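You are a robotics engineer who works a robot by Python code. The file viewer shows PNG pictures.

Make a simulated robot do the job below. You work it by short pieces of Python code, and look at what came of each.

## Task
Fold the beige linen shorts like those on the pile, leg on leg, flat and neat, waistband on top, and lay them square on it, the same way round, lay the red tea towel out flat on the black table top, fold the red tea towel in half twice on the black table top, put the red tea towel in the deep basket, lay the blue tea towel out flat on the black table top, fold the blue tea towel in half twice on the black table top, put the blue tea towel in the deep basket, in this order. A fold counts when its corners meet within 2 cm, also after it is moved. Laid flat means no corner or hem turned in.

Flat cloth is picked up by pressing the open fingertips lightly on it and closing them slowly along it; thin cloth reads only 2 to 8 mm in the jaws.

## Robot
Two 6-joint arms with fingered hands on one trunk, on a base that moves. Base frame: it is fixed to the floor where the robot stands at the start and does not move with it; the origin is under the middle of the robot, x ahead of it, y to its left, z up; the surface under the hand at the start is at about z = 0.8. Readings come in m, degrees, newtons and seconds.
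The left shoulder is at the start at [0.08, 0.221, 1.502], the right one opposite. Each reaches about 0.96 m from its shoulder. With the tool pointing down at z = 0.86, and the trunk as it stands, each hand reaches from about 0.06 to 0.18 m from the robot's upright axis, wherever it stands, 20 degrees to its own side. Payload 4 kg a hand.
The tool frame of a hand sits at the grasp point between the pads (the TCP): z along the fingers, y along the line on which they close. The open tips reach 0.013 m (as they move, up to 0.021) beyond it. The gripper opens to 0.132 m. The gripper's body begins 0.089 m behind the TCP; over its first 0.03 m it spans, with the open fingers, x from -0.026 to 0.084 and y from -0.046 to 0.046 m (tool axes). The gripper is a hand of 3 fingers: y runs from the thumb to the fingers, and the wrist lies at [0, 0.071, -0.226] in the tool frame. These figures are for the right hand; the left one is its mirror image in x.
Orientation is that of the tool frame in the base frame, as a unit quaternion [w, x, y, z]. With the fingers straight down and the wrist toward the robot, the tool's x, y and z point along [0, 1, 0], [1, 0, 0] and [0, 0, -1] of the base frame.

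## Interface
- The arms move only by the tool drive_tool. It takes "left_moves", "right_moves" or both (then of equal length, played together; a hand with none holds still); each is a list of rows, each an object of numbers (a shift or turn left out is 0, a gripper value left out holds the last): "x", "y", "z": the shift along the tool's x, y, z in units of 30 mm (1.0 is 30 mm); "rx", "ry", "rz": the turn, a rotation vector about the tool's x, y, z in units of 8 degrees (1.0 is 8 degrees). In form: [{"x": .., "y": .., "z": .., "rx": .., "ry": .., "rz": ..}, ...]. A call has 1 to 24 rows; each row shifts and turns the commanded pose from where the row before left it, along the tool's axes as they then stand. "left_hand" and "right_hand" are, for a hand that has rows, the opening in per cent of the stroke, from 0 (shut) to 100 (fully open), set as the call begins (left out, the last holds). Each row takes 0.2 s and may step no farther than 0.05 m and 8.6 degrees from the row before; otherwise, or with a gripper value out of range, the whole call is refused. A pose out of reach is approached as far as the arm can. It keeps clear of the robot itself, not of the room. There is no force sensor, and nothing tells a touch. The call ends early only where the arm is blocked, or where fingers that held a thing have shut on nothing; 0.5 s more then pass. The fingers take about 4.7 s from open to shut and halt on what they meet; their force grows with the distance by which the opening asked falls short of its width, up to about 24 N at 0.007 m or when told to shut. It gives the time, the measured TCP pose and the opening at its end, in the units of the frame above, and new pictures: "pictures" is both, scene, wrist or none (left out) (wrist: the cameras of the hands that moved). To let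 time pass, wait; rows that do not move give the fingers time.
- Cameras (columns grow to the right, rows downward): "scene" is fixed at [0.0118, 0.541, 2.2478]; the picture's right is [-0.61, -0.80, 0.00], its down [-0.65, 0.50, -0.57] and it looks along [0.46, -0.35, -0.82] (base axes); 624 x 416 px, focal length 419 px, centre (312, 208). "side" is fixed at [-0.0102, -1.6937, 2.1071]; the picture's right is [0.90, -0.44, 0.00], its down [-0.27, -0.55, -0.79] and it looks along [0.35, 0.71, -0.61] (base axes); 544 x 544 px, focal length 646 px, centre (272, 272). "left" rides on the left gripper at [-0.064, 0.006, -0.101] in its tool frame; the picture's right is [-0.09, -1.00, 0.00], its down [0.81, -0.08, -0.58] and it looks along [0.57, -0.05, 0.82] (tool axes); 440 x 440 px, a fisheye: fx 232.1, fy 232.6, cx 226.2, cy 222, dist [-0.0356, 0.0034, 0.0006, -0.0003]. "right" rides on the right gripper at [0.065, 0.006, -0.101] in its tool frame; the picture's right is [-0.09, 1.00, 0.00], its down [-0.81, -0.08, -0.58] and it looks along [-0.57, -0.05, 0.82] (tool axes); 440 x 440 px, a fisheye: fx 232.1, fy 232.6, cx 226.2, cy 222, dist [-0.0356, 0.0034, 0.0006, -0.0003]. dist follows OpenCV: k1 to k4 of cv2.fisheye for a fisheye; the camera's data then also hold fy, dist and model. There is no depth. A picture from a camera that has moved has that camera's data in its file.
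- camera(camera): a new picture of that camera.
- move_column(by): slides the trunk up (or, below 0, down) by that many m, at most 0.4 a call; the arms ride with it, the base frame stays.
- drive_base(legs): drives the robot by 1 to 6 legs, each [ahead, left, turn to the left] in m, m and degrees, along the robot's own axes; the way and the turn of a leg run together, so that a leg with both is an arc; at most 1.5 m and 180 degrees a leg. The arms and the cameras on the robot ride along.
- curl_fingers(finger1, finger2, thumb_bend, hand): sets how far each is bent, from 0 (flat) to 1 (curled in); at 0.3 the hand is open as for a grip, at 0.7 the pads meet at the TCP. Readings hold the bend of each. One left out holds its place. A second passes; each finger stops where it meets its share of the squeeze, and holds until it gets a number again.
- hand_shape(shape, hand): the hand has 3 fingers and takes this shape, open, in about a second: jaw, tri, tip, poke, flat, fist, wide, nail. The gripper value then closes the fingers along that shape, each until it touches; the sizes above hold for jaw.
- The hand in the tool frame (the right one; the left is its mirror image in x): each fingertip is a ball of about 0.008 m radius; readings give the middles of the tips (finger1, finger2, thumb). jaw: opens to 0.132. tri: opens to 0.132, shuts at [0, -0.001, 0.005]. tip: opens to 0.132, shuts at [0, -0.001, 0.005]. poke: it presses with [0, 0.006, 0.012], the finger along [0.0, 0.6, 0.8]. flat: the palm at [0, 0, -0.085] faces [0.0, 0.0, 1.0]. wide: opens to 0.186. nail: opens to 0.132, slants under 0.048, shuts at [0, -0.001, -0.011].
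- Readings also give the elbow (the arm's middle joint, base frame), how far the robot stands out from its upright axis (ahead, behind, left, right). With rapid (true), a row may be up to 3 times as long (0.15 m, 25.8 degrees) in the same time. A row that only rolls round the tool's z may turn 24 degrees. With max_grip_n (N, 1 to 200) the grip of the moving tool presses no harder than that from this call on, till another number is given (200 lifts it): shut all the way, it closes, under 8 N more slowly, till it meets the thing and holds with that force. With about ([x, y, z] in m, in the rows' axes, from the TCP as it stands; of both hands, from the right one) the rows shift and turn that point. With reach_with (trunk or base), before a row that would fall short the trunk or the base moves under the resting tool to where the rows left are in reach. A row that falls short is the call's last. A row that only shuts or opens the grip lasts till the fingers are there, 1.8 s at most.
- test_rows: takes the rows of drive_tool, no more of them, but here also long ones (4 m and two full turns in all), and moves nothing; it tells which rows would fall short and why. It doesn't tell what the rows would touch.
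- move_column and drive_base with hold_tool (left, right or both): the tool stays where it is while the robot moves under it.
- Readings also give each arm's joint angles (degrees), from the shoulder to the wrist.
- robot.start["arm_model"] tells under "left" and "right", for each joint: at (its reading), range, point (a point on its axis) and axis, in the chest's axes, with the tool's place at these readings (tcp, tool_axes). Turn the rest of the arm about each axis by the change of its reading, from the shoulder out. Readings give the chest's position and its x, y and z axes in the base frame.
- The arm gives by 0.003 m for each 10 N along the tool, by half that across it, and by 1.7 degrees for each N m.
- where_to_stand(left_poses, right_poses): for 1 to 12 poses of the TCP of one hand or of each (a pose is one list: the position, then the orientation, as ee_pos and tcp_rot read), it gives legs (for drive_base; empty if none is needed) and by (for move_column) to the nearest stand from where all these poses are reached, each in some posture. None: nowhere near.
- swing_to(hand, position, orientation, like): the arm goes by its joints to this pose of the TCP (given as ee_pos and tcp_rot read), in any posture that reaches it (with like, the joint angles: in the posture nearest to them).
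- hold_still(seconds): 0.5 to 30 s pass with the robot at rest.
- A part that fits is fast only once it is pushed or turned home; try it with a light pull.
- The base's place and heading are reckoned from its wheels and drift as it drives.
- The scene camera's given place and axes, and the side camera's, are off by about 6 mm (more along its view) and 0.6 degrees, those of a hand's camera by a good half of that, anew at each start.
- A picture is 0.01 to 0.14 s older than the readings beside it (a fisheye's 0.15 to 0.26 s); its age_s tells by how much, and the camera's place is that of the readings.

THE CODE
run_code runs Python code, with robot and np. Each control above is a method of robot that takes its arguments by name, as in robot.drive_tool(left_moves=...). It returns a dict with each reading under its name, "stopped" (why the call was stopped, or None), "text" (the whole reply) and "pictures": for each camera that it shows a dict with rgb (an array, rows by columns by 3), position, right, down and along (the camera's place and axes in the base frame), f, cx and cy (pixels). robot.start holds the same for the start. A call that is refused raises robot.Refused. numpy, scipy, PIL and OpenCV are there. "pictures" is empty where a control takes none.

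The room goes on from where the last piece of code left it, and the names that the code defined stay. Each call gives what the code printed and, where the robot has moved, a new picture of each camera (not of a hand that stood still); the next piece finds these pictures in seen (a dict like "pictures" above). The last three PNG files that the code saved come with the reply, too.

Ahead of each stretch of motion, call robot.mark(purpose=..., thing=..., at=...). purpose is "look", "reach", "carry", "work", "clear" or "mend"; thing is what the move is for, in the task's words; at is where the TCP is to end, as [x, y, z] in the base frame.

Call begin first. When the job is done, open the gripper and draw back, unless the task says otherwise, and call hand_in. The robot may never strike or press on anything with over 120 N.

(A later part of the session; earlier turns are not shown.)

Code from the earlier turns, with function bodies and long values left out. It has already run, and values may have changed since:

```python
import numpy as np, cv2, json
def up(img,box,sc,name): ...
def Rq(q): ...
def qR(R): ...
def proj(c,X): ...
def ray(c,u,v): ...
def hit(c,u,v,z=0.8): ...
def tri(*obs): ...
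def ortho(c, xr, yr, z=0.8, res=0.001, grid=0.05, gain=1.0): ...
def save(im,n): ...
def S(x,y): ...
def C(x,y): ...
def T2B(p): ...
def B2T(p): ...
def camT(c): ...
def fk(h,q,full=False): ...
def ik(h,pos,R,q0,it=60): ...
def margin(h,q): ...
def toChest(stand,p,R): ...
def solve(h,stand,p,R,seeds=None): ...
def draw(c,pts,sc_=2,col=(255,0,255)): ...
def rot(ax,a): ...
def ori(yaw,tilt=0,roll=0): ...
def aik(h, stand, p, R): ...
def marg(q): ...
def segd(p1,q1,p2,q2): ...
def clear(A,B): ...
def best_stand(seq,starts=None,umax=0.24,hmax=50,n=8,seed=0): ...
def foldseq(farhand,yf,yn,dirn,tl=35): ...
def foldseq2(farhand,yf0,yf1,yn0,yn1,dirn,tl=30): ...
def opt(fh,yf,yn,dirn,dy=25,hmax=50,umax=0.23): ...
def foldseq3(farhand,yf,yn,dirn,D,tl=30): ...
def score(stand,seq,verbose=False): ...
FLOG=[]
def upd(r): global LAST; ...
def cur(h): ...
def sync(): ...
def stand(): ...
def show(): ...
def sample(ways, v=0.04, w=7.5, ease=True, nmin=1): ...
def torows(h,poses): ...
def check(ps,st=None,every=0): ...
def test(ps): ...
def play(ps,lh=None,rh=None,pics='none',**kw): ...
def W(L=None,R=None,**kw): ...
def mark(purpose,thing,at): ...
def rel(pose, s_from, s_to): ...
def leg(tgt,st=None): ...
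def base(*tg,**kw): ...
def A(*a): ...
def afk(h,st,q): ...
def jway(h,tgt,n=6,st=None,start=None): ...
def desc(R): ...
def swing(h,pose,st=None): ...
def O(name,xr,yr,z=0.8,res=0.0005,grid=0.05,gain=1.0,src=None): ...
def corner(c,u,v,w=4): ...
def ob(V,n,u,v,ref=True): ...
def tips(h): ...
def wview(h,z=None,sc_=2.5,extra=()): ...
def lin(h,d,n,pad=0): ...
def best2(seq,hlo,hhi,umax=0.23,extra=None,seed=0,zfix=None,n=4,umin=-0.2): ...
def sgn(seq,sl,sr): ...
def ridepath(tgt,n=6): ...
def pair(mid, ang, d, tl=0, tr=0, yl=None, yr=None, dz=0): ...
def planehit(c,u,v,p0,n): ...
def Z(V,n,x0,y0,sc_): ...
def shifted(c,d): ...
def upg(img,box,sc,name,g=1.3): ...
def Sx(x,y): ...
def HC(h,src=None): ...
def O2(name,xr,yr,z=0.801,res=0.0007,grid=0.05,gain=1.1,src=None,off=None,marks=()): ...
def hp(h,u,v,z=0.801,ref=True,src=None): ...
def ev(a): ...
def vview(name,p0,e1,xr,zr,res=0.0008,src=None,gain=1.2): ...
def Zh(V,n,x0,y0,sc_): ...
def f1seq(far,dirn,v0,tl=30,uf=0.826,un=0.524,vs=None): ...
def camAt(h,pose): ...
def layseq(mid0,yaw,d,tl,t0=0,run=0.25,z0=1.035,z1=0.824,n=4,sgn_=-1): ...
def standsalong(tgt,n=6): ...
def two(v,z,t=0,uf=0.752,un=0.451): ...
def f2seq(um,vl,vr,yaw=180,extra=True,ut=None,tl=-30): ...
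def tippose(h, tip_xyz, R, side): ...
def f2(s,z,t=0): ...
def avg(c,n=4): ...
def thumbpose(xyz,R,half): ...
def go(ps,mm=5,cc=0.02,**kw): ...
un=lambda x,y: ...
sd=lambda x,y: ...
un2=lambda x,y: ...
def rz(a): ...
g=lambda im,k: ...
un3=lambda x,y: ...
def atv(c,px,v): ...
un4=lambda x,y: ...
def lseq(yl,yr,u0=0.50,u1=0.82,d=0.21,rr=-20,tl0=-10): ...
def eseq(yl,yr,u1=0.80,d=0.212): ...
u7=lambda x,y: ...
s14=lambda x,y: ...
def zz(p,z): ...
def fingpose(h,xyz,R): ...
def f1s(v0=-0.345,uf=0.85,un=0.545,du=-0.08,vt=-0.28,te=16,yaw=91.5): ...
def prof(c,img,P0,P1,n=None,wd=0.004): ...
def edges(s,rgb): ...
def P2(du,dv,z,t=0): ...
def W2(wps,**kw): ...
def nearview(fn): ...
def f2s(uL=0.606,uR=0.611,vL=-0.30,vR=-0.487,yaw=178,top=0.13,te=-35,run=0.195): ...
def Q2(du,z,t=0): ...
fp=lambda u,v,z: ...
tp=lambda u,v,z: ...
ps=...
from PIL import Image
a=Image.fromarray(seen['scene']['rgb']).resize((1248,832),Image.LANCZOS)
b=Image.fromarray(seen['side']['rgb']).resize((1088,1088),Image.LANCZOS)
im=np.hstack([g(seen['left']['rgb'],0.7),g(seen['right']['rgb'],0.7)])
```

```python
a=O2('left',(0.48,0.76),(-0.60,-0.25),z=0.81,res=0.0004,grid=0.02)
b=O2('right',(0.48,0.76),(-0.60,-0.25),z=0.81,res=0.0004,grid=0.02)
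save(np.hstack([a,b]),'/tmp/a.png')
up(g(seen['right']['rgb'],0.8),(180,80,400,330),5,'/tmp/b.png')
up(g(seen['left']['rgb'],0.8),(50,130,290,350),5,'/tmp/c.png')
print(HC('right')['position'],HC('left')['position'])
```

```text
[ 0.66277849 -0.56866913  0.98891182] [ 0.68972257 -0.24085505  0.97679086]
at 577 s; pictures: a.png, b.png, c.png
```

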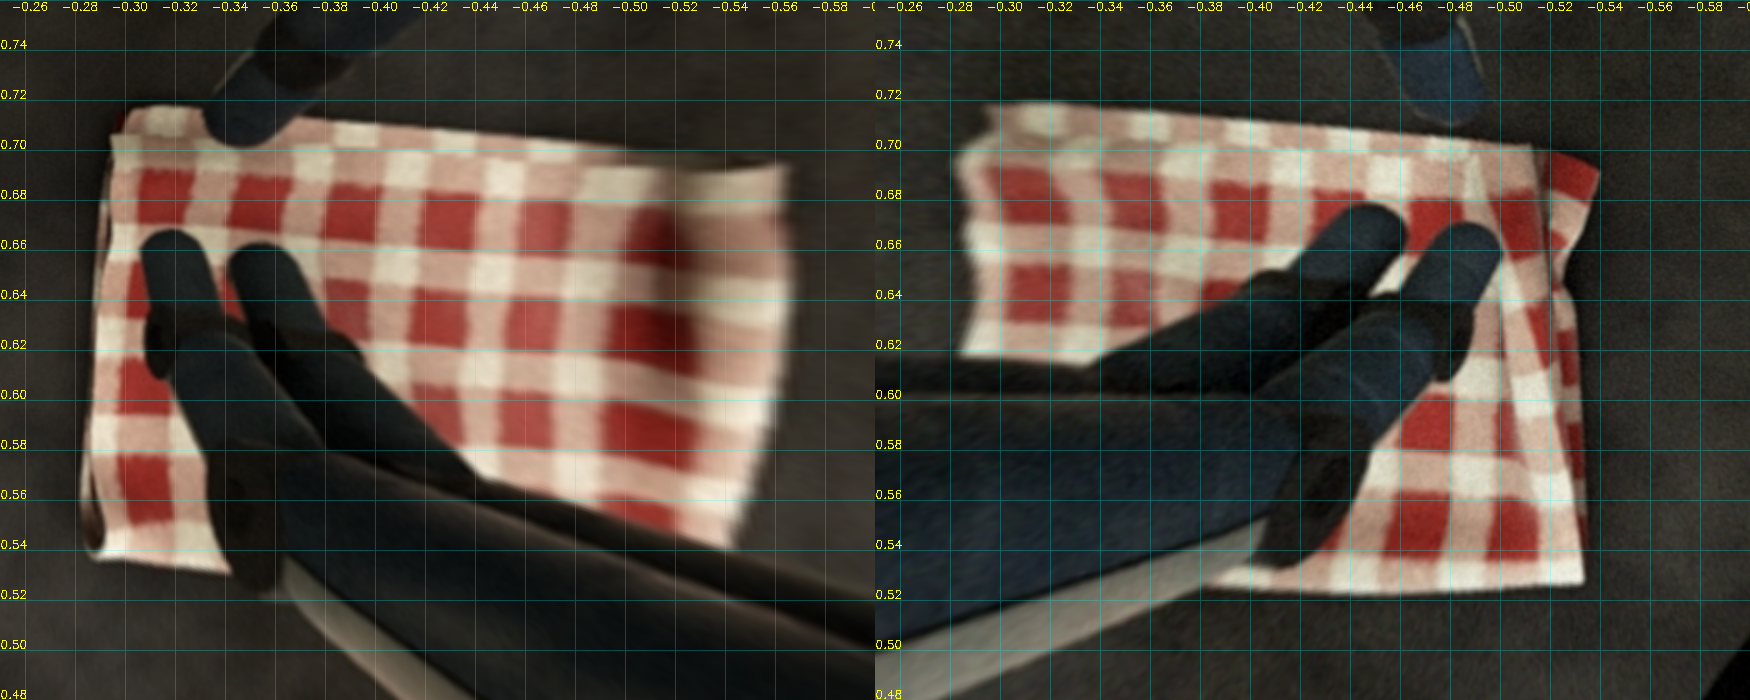

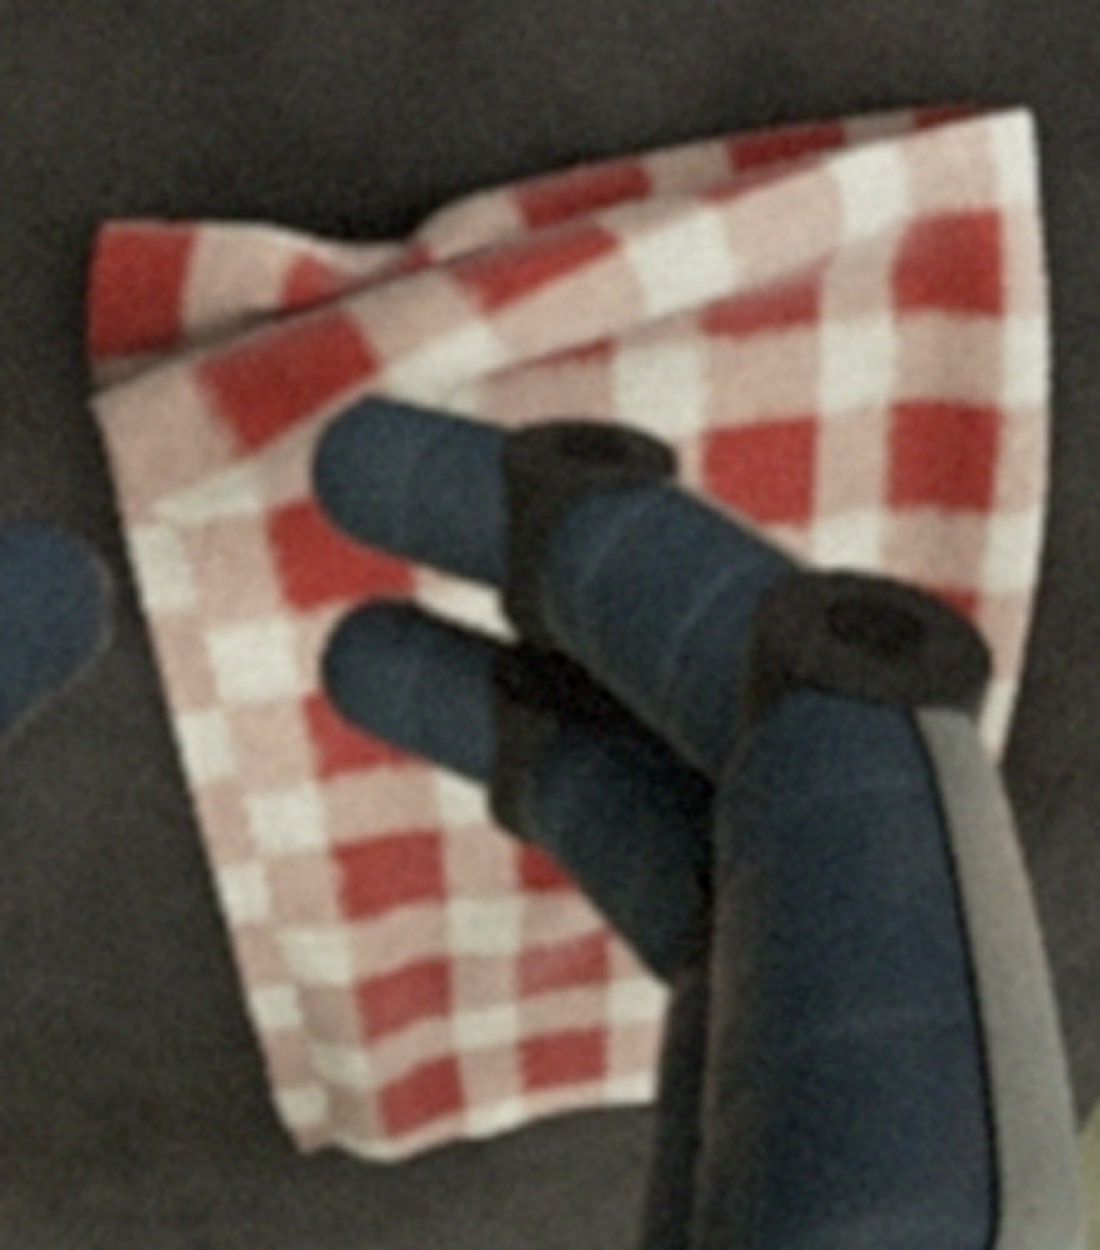

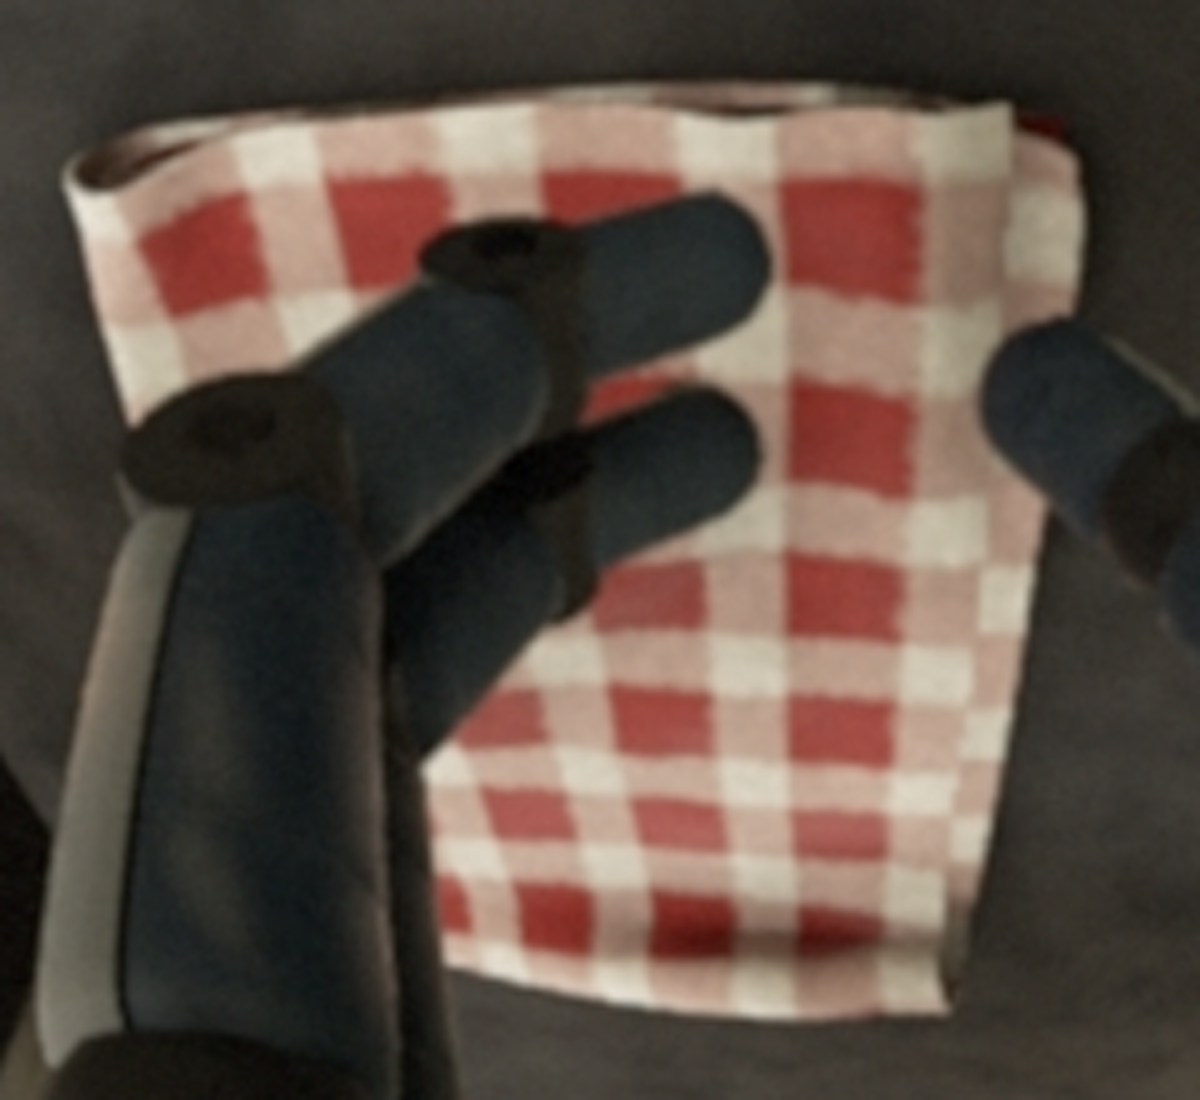

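```python
d={}
for h,w,b,t in FLOG:
    k=(h,round(w/0.004)*0.004); d.setdefault(k,[]).append(np.array(t))
for k in sorted(d):
    if k[1]<0.075: print(k[0],round(k[1],3),len(d[k]),np.median(d[k],0).round(4).tolist())
```

```text
left 0.0 79 [[-0.0117, 0.0034, 0.006], [0.0118, 0.0065, 0.005], [0.0001, -0.0065, 0.0041]]
left 0.008 6 [[-0.0119, 0.0124, 0.0053], [0.0119, 0.0117, 0.005], [0.0001, -0.0134, 0.0043]]
left 0.012 13 [[-0.0123, 0.0105, 0.003], [0.0121, 0.0111, 0.0035], [0.0005, -0.0098, 0.0008]]
left 0.016 2 [[-0.0119, 0.0162, 0.005], [0.012, 0.0162, 0.0044], [0.0002, -0.0164, 0.0034]]
left 0.02 26 [[-0.0119, 0.0176, 0.0046], [0.012, 0.0178, 0.0052], [0.0004, -0.0183, 0.0041]]
left 0.024 19 [[-0.0121, 0.0185, 0.0048], [0.0128, 0.0191, 0.0048], [0.0, -0.0197, 0.0044]]
left 0.032 5 [[-0.0122, 0.0248, 0.0046], [0.0125, 0.0239, 0.0044], [0.0004, -0.0246, 0.0038]]
left 0.036 10 [[-0.0123, 0.0268, 0.0049], [0.0131, 0.0272, 0.0047], [-0.0003, -0.0273, 0.0038]]
left 0.04 24 [[-0.0118, 0.0279, 0.0056], [0.012, 0.0275, 0.0052], [0.0002, -0.0293, 0.0046]]
left 0.044 11 [[-0.0122, 0.0296, 0.0052], [0.0121, 0.0303, 0.0048], [-0.0001, -0.0306, 0.004]]
left 0.052 9 [[-0.0122, 0.0339, 0.005], [0.0118, 0.0339, 0.005], [-0.0003, -0.0358, 0.0037]]
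right 0.0 66 [[0.0122, 0.0042, 0.005], [-0.0121, 0.0064, 0.0055], [0.0001, -0.0054, 0.0039]]
right 0.008 4 [[0.0121, 0.0116, 0.0055], [-0.012, 0.0123, 0.0051], [0.0009, -0.0128, 0.0037]]
right 0.012 27 [[0.0124, 0.0131, 0.0054], [-0.0116, 0.0128, 0.0057], [0.0, -0.0139, 0.0042]]
right 0.016 14 [[0.012, 0.0106, 0.003], [-0.0116, 0.0114, 0.0033], [-0.0002, -0.011, 0.0013]]
right 0.02 26 [[0.012, 0.0169, 0.0051], [-0.0119, 0.0178, 0.005], [-0.0003, -0.0189, 0.004]]
right 0.024 2 [[0.0118, 0.0184, 0.0049], [-0.013, 0.0188, 0.0057], [-0.0004, -0.0203, 0.0046]]
right 0.028 6 [[0.0125, 0.0214, 0.0051], [-0.0117, 0.0229, 0.0055], [0.0002, -0.0229, 0.0043]]
right 0.032 6 [[0.0118, 0.024, 0.0054], [-0.0124, 0.0244, 0.0055], [0.0002, -0.0254, 0.004]]
right 0.036 8 [[0.012, 0.0258, 0.0048], [-0.012, 0.0257, 0.0048], [0.0002, -0.0269, 0.0044]]
right 0.04 17 [[0.0122, 0.0275, 0.0053], [-0.0128, 0.0268, 0.0049], [-0.0006, -0.0293, 0.0044]]
right 0.044 10 [[0.0123, 0.0295, 0.0052], [-0.0114, 0.03, 0.0051], [0.0, -0.0309, 0.0044]]
right 0.048 6 [[0.011, 0.0325, 0.0043], [-0.0119, 0.0331, 0.0051], [-0.0002, -0.0343, 0.0039]]
right 0.052 8 [[0.0117, 0.0348, 0.0043], [-0.0121, 0.0339, 0.0052], [-0.0002, -0.0354, 0.004]]
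at 577 s; pictures: none, as the robot has not moved
```

```python
L0=(A(0.662,-0.335,0.845),ori(174)); R0=(A(0.661,-0.458,0.848),ori(173))
L1_=(A(0.662,-0.335,0.8165),ori(174)); R1_=(A(0.661,-0.458,0.8182),ori(173))
ps=W2([(L0,R0),(L1_,R1_)],v=0.015)
print(check(ps,every=3))
```

```text
0 {'left': [-13.0, 34.0, 51.0, 23.0, -51.0, 143.0], 'right': [-18.0, 15.0, 82.0, -35.0, -78.0, -117.0]} 0.061
3 {'left': [-14.0, 30.0, 56.0, 21.0, -51.0, 146.0], 'right': [-22.0, 18.0, 75.0, -36.0, -76.0, -113.0]} 0.015
6 {'left': [-15.0, 29.0, 52.0, 21.0, -46.0, 146.0], 'right': [-23.0, 20.0, 67.0, -37.0, -71.0, -109.0]} -0.004
8 {'left': [-15.0, 30.0, 48.0, 22.0, -43.0, 144.0], 'right': [-23.0, 20.0, 64.0, -38.0, -68.0, -107.0]} -0.004
rows 9 margin (25.0, 'left', 5, [-15.0, 29.0, 55.0, 20.0, -48.0, 147.0]) clear (-0.004, 8) jump 3 minj4 48
(25.0, -0.004, np.float64(3.113288151312446))
at 577 s; pictures: none, as the robot has not moved
```

```python
L0=(A(0.655,-0.314,0.845),ori(174)); R0=(A(0.661,-0.467,0.848),ori(173))
L1_=(A(0.655,-0.314,0.8165),ori(174)); R1_=(A(0.661,-0.467,0.8185),ori(173))
ps=W2([(L0,R0),(L1_,R1_)],v=0.012)
mark('work','red tea towel: smooth the curled edge',(0.656,-0.527,0.817))
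go(ps,lh=30,rh=30); show()
print(tips('left').round(4),tips('right').round(4))
up(g(avg('right',3)['rgb'],0.8),(100,60,440,340),3.5,'/tmp/a.png')
```

```text
rows 10 margin (27.6, 'left', 5, [-13.0, 28.0, 56.0, 22.0, -50.0, 144.0]) clear (0.025, 9) jump 3 minj4 48
t 579.0 stand [0.12, -0.729, 33.1, 1.452]
left [0.6558, -0.3134, 0.818] (174.0, 0.1, 0.1) cmd-meas [-0.8, -0.6, -1.5] w 0.0406 bend [0.58, 0.58, 0.58] q [-12.4, 30.7, 0.0, 48.1, 24.1, -44.4, 141.4]
right [0.6614, -0.467, 0.8193] (173.1, 0.1, 0.2) cmd-meas [-0.4, 0.0, -0.8] w 0.0392 bend [0.58, 0.58, 0.58] q [-22.6, 19.7, 0.0, 65.6, -37.7, -69.0, -108.9]
[[ 0.6296 -0.2983  0.8134]
 [ 0.6269 -0.3228  0.8137]
 [ 0.6843 -0.3164  0.8138]] [[ 0.6329 -0.4755  0.8147]
 [ 0.6356 -0.4513  0.8145]
 [ 0.6901 -0.4695  0.8153]]
at 579 s; pictures: scene, right, left, side, a.png
```

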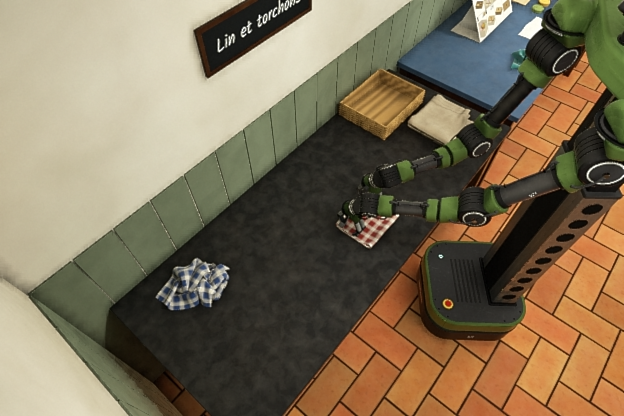

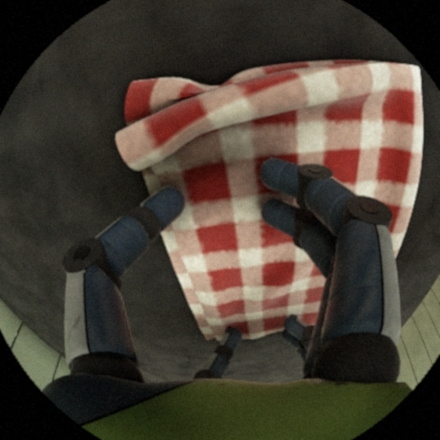

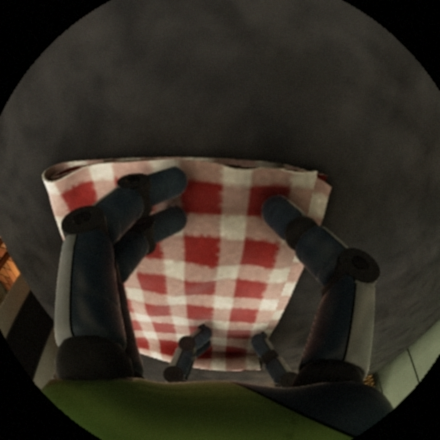

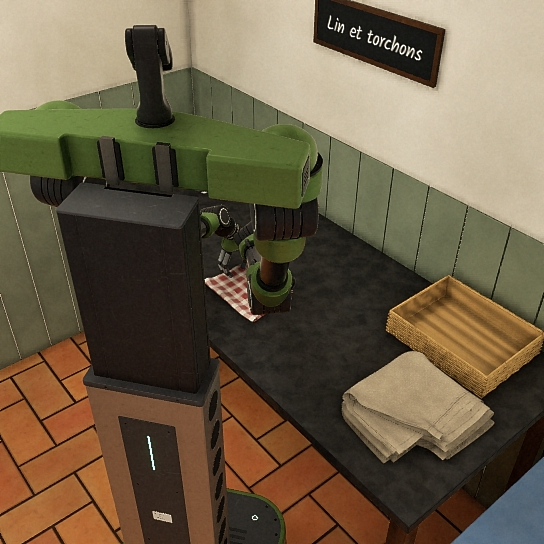

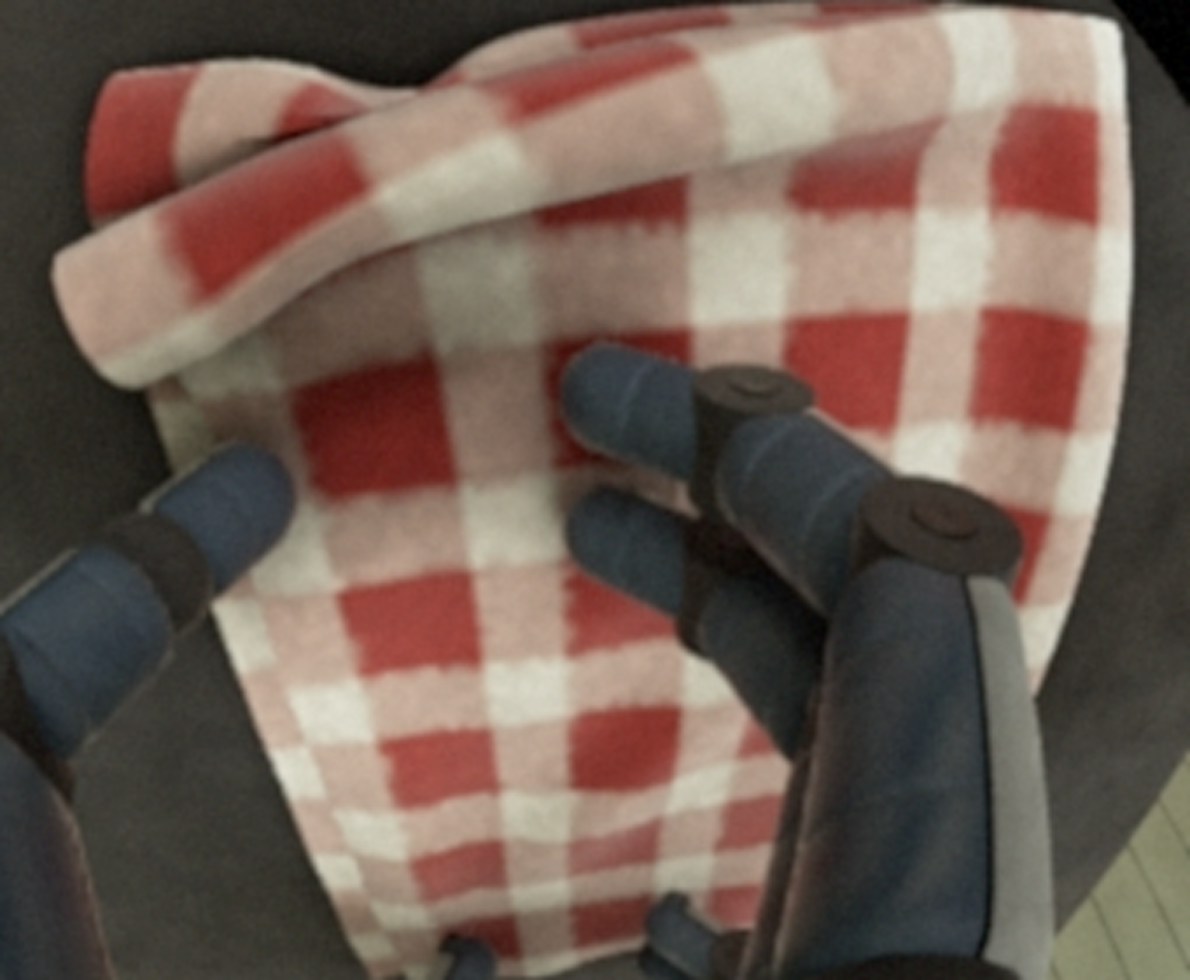

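```python
Lp=(A(0.655,-0.314,0.8140),ori(174))
ps=W2([(Lp,(A(0.660,-0.472,0.8180),ori(173))),(Lp,(A(0.657,-0.50,0.8178),ori(173))),(Lp,(A(0.654,-0.523,0.8172),ori(173)))],v=0.006)
go(ps); show()
print(tips('left').round(4),tips('right').round(4))
up(g(avg('right',3)['rgb'],0.8),(100,60,440,340),3.5,'/tmp/a.png')
up(g(avg('left',3)['rgb'],0.8),(30,120,370,400),3.5,'/tmp/b.png')
```

```text
rows 12 margin (31.1, 'left', 0, [-13.0, 30.0, 47.0, 24.0, -43.0, 141.0]) clear (0.027, 0) jump 1 minj4 47
t 582.0 stand [0.12, -0.729, 33.1, 1.452]
left [0.6558, -0.3136, 0.8177] (174.0, 0.2, -0.1) cmd-meas [-0.8, -0.4, -3.7] w 0.0381 bend [0.58, 0.58, 0.59] q [-12.5, 30.9, 0.0, 47.5, 23.9, -44.2, 141.4]
right [0.6542, -0.5236, 0.8181] (173.1, 0.1, 0.1) cmd-meas [-0.2, 0.6, -0.9] w 0.0395 bend [0.58, 0.58, 0.58] q [-19.3, 11.2, 0.0, 77.3, -36.1, -69.5, -113.8]
[[ 0.6296 -0.2985  0.8132]
 [ 0.6263 -0.3222  0.8118]
 [ 0.6838 -0.3159  0.812 ]] [[ 0.6246 -0.5321  0.8129]
 [ 0.6284 -0.5079  0.8133]
 [ 0.6828 -0.5261  0.8142]]
at 582 s; pictures: scene, right, side, a.png, b.png
```

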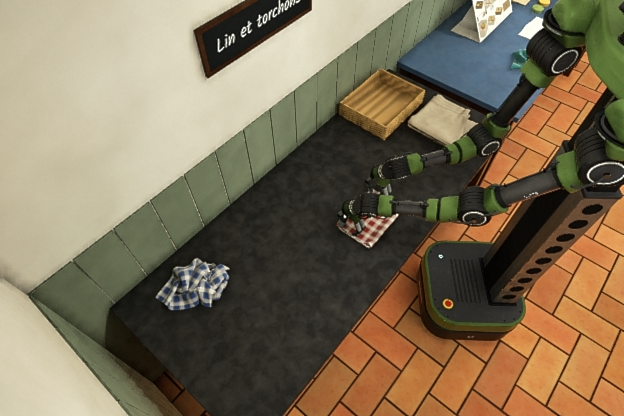

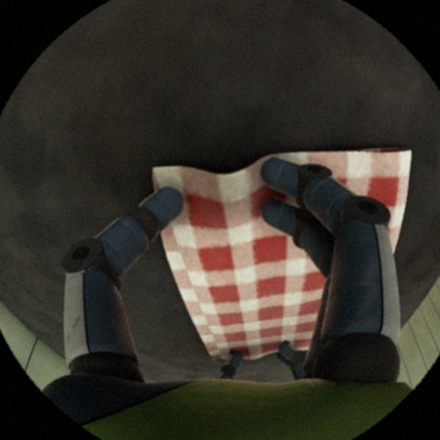

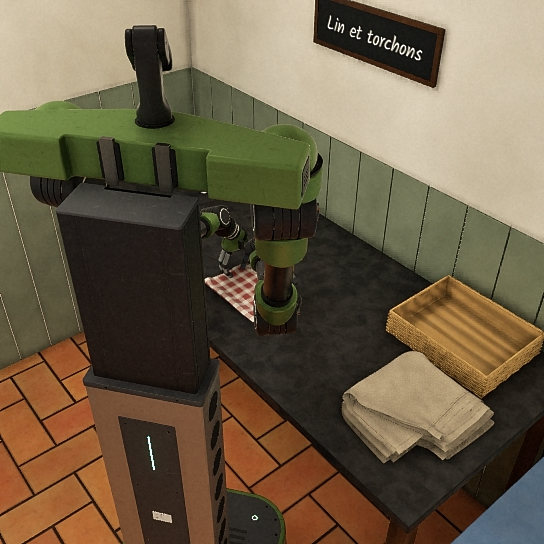

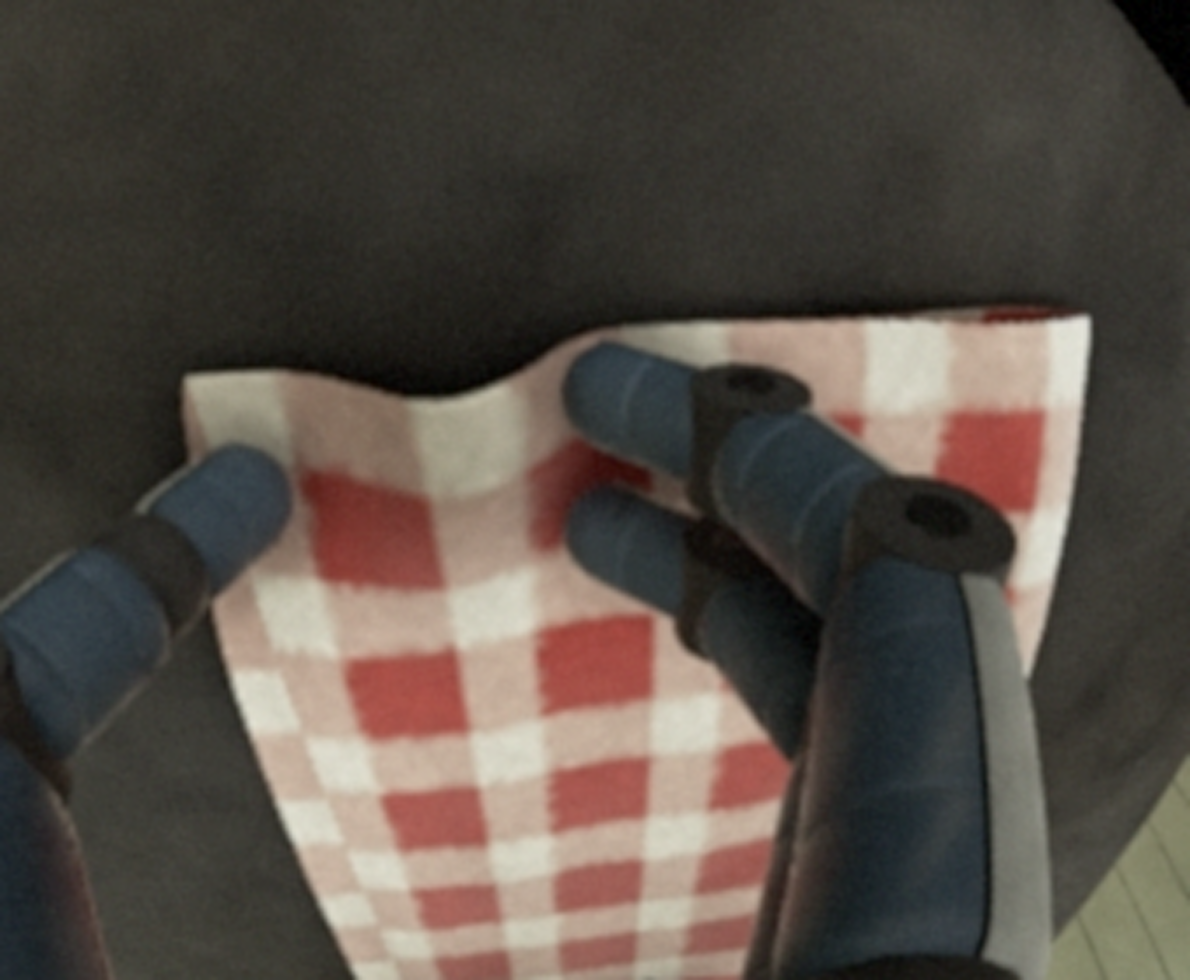

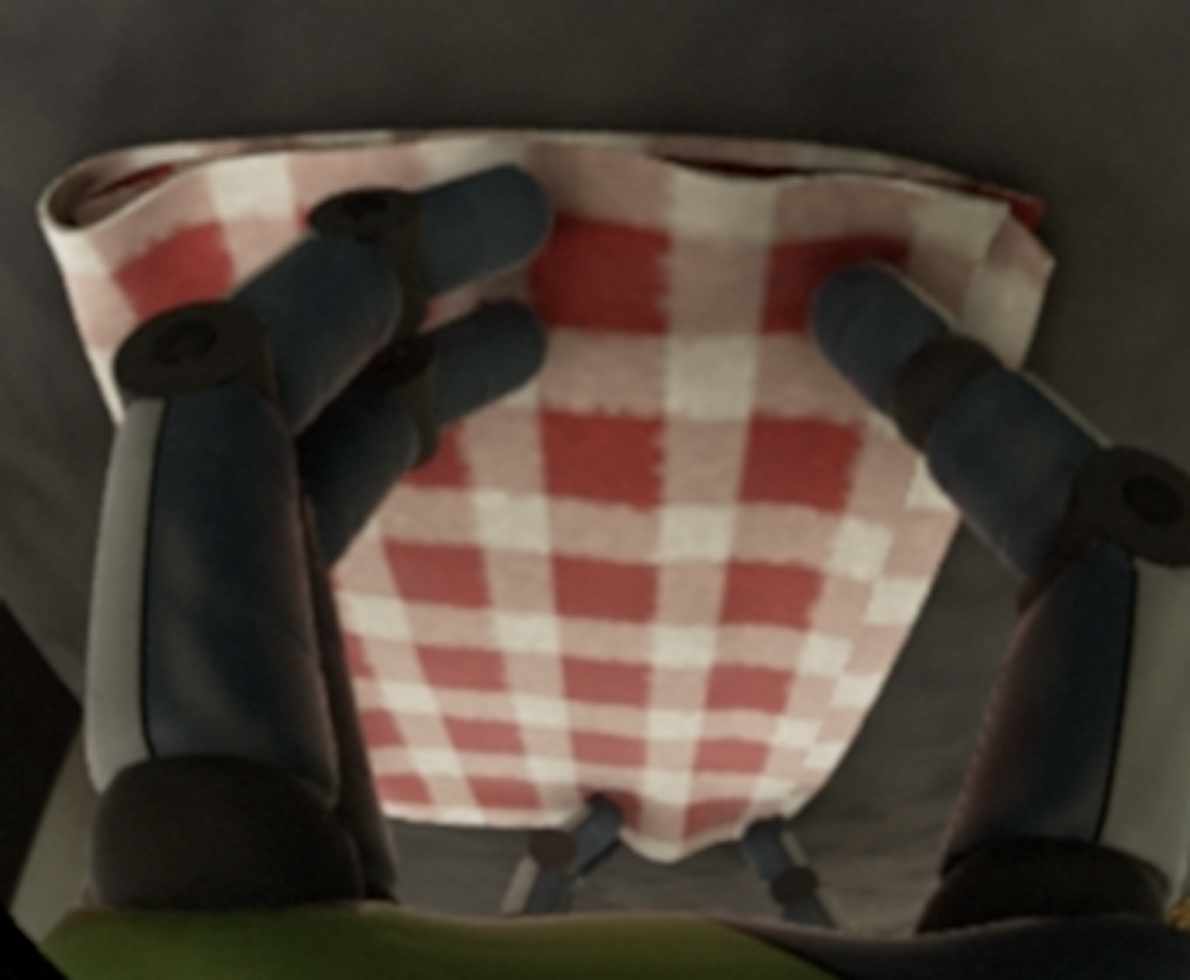

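```python
ps=W2([(Lp,(A(0.654,-0.525,0.8145),ori(173)))],v=0.003)
go(ps); upd(robot.hold_still(seconds=4))
mark('reach','red tea towel',(0.56,-0.50,0.87))
ps=W2([((A(0.655,-0.314,0.835),ori(174)),(A(0.654,-0.525,0.835),ori(173))),((A(0.63,-0.318,0.87),ori(175)),(A(0.625,-0.515,0.87),ori(175))),((A(0.585,-0.322,0.875),ori(176)),(A(0.578,-0.505,0.875),ori(176)))],v=0.02)
go(ps); show()
avg('left',4); avg('right',4)
a=O2('left',(0.48,0.76),(-0.60,-0.25),z=0.808,res=0.0004,grid=0.02)
b=O2('right',(0.48,0.76),(-0.60,-0.25),z=0.808,res=0.0004,grid=0.02)
save(np.hstack([a,b]),'/tmp/a.png')
up(np.hstack([g(seen['left']['rgb'],0.8)[80:380,80:400],g(seen['right']['rgb'],0.8)[80:380,40:360]]),(0,0,640,300),3,'/tmp/b.png')
```

```text
rows 2 margin (31.2, 'left', 0, [-13.0, 30.0, 47.0, 24.0, -43.0, 141.0]) clear (0.077, 0) jump 0 minj4 47
rows 8 margin (22.3, 'left', 7, [-11.0, 15.0, 81.0, 19.0, -61.0, 150.0]) clear (0.047, 7) jump 6 minj4 50
t 588.9 stand [0.12, -0.729, 33.1, 1.452]
left [0.585, -0.3219, 0.8759] (175.8, -0.2, 0.0) cmd-meas [0.0, -0.1, -0.9] w 0.0381 bend [0.58, 0.58, 0.59] q [-10.6, 15.6, 0.0, 80.9, 19.3, -60.8, 149.4]
right [0.5786, -0.5053, 0.8759] (176.0, 0.1, -0.4) cmd-meas [-0.6, 0.3, -0.9] w 0.0387 bend [0.58, 0.58, 0.58] q [-28.6, 5.8, 0.0, 93.7, -36.1, -81.9, -114.8]
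at 589 s; pictures: scene, right, left, side, a.png, b.png
```

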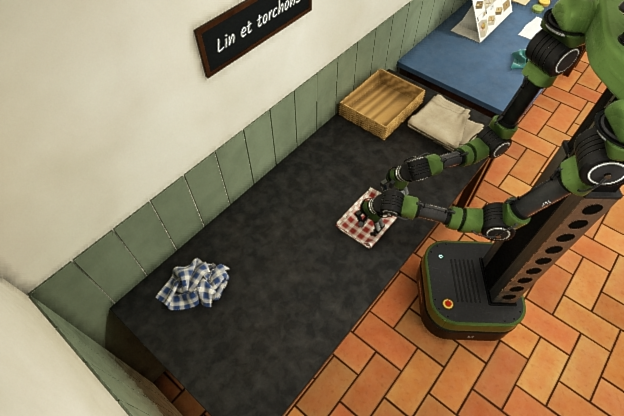

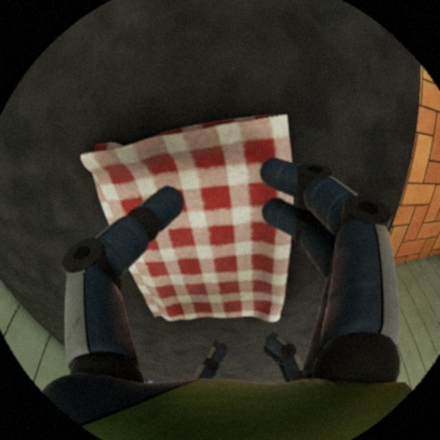

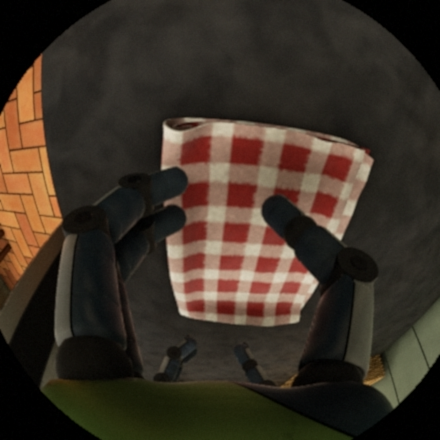

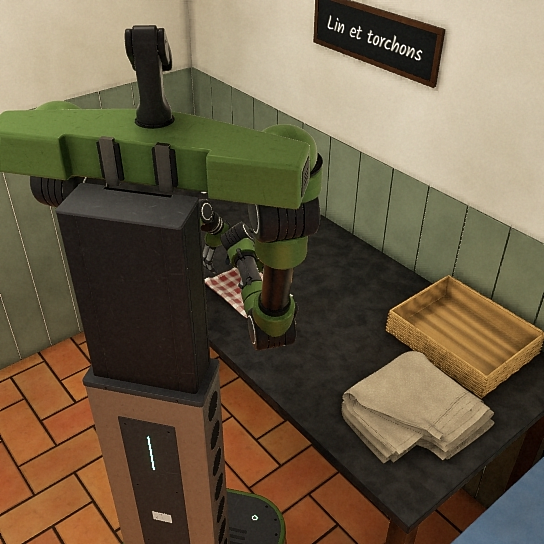

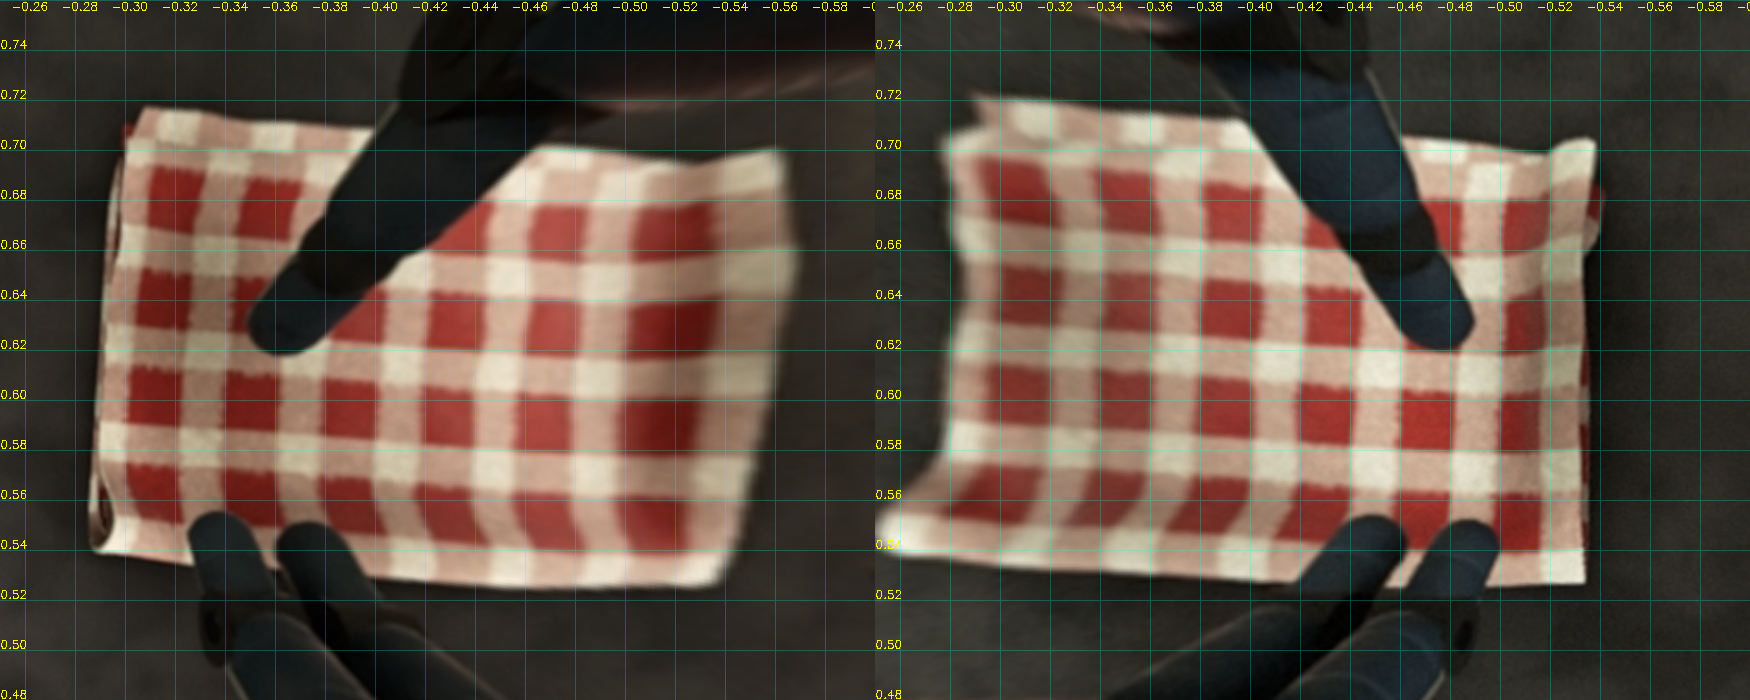

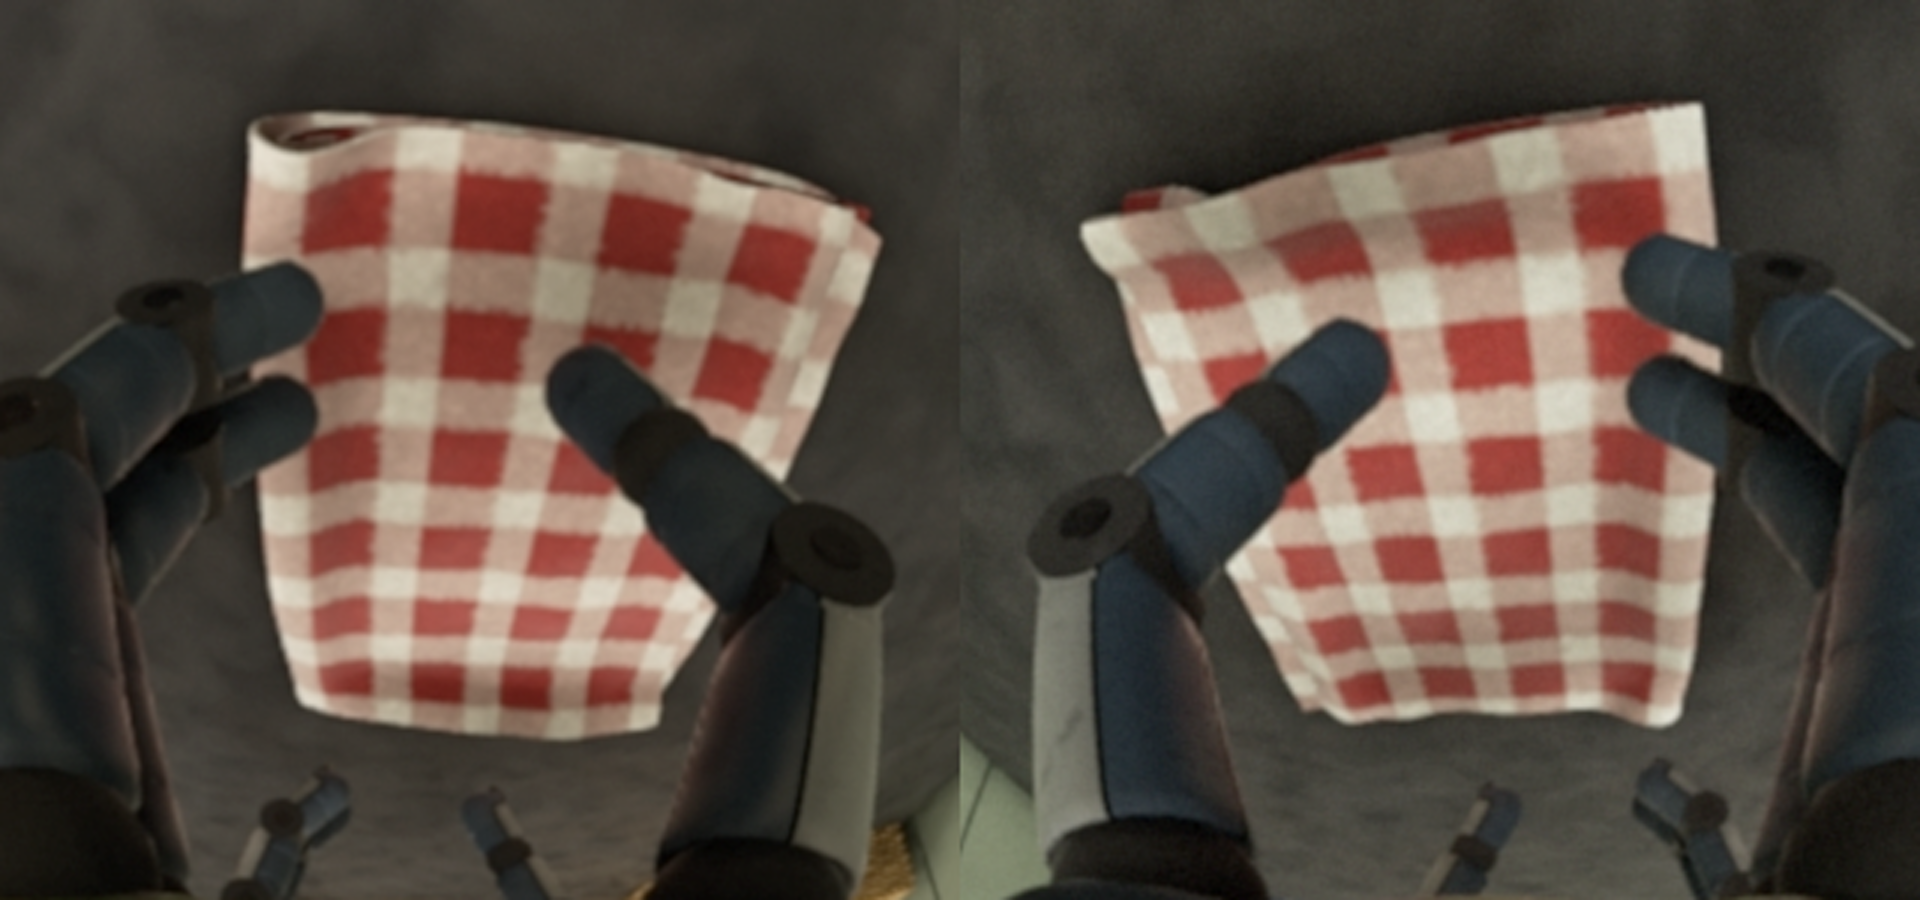

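```python
avg('scene',4); avg('side',4)
z0=A(0,0,0)
a=O2('scene',(0.30,1.12),(-1.25,-0.2),z=0.885,res=0.0012,grid=0.05,off=z0)
b=O2('side',(0.30,1.12),(-1.25,-0.2),z=0.885,res=0.0012,grid=0.05,off=z0)
save(np.hstack([a,b]),'/tmp/a.png')
a=O2('scene',(0.30,1.12),(-1.25,-0.2),z=0.805,res=0.0012,grid=0.05,off=z0)
b=O2('side',(0.30,1.12),(-1.25,-0.2),z=0.805,res=0.0012,grid=0.05,off=z0)
save(np.hstack([a,b]),'/tmp/b.png')
a=O2('left',(0.20,1.12),(-1.0,0.1),z=0.80,res=0.0013,grid=0.05)
b=O2('right',(0.20,1.12),(-1.0,0.1),z=0.80,res=0.0013,grid=0.05)
save(g(np.hstack([a,b]),0.7),'/tmp/c.png')
```

```text
at 589 s; pictures: a.png, b.png, c.png
```

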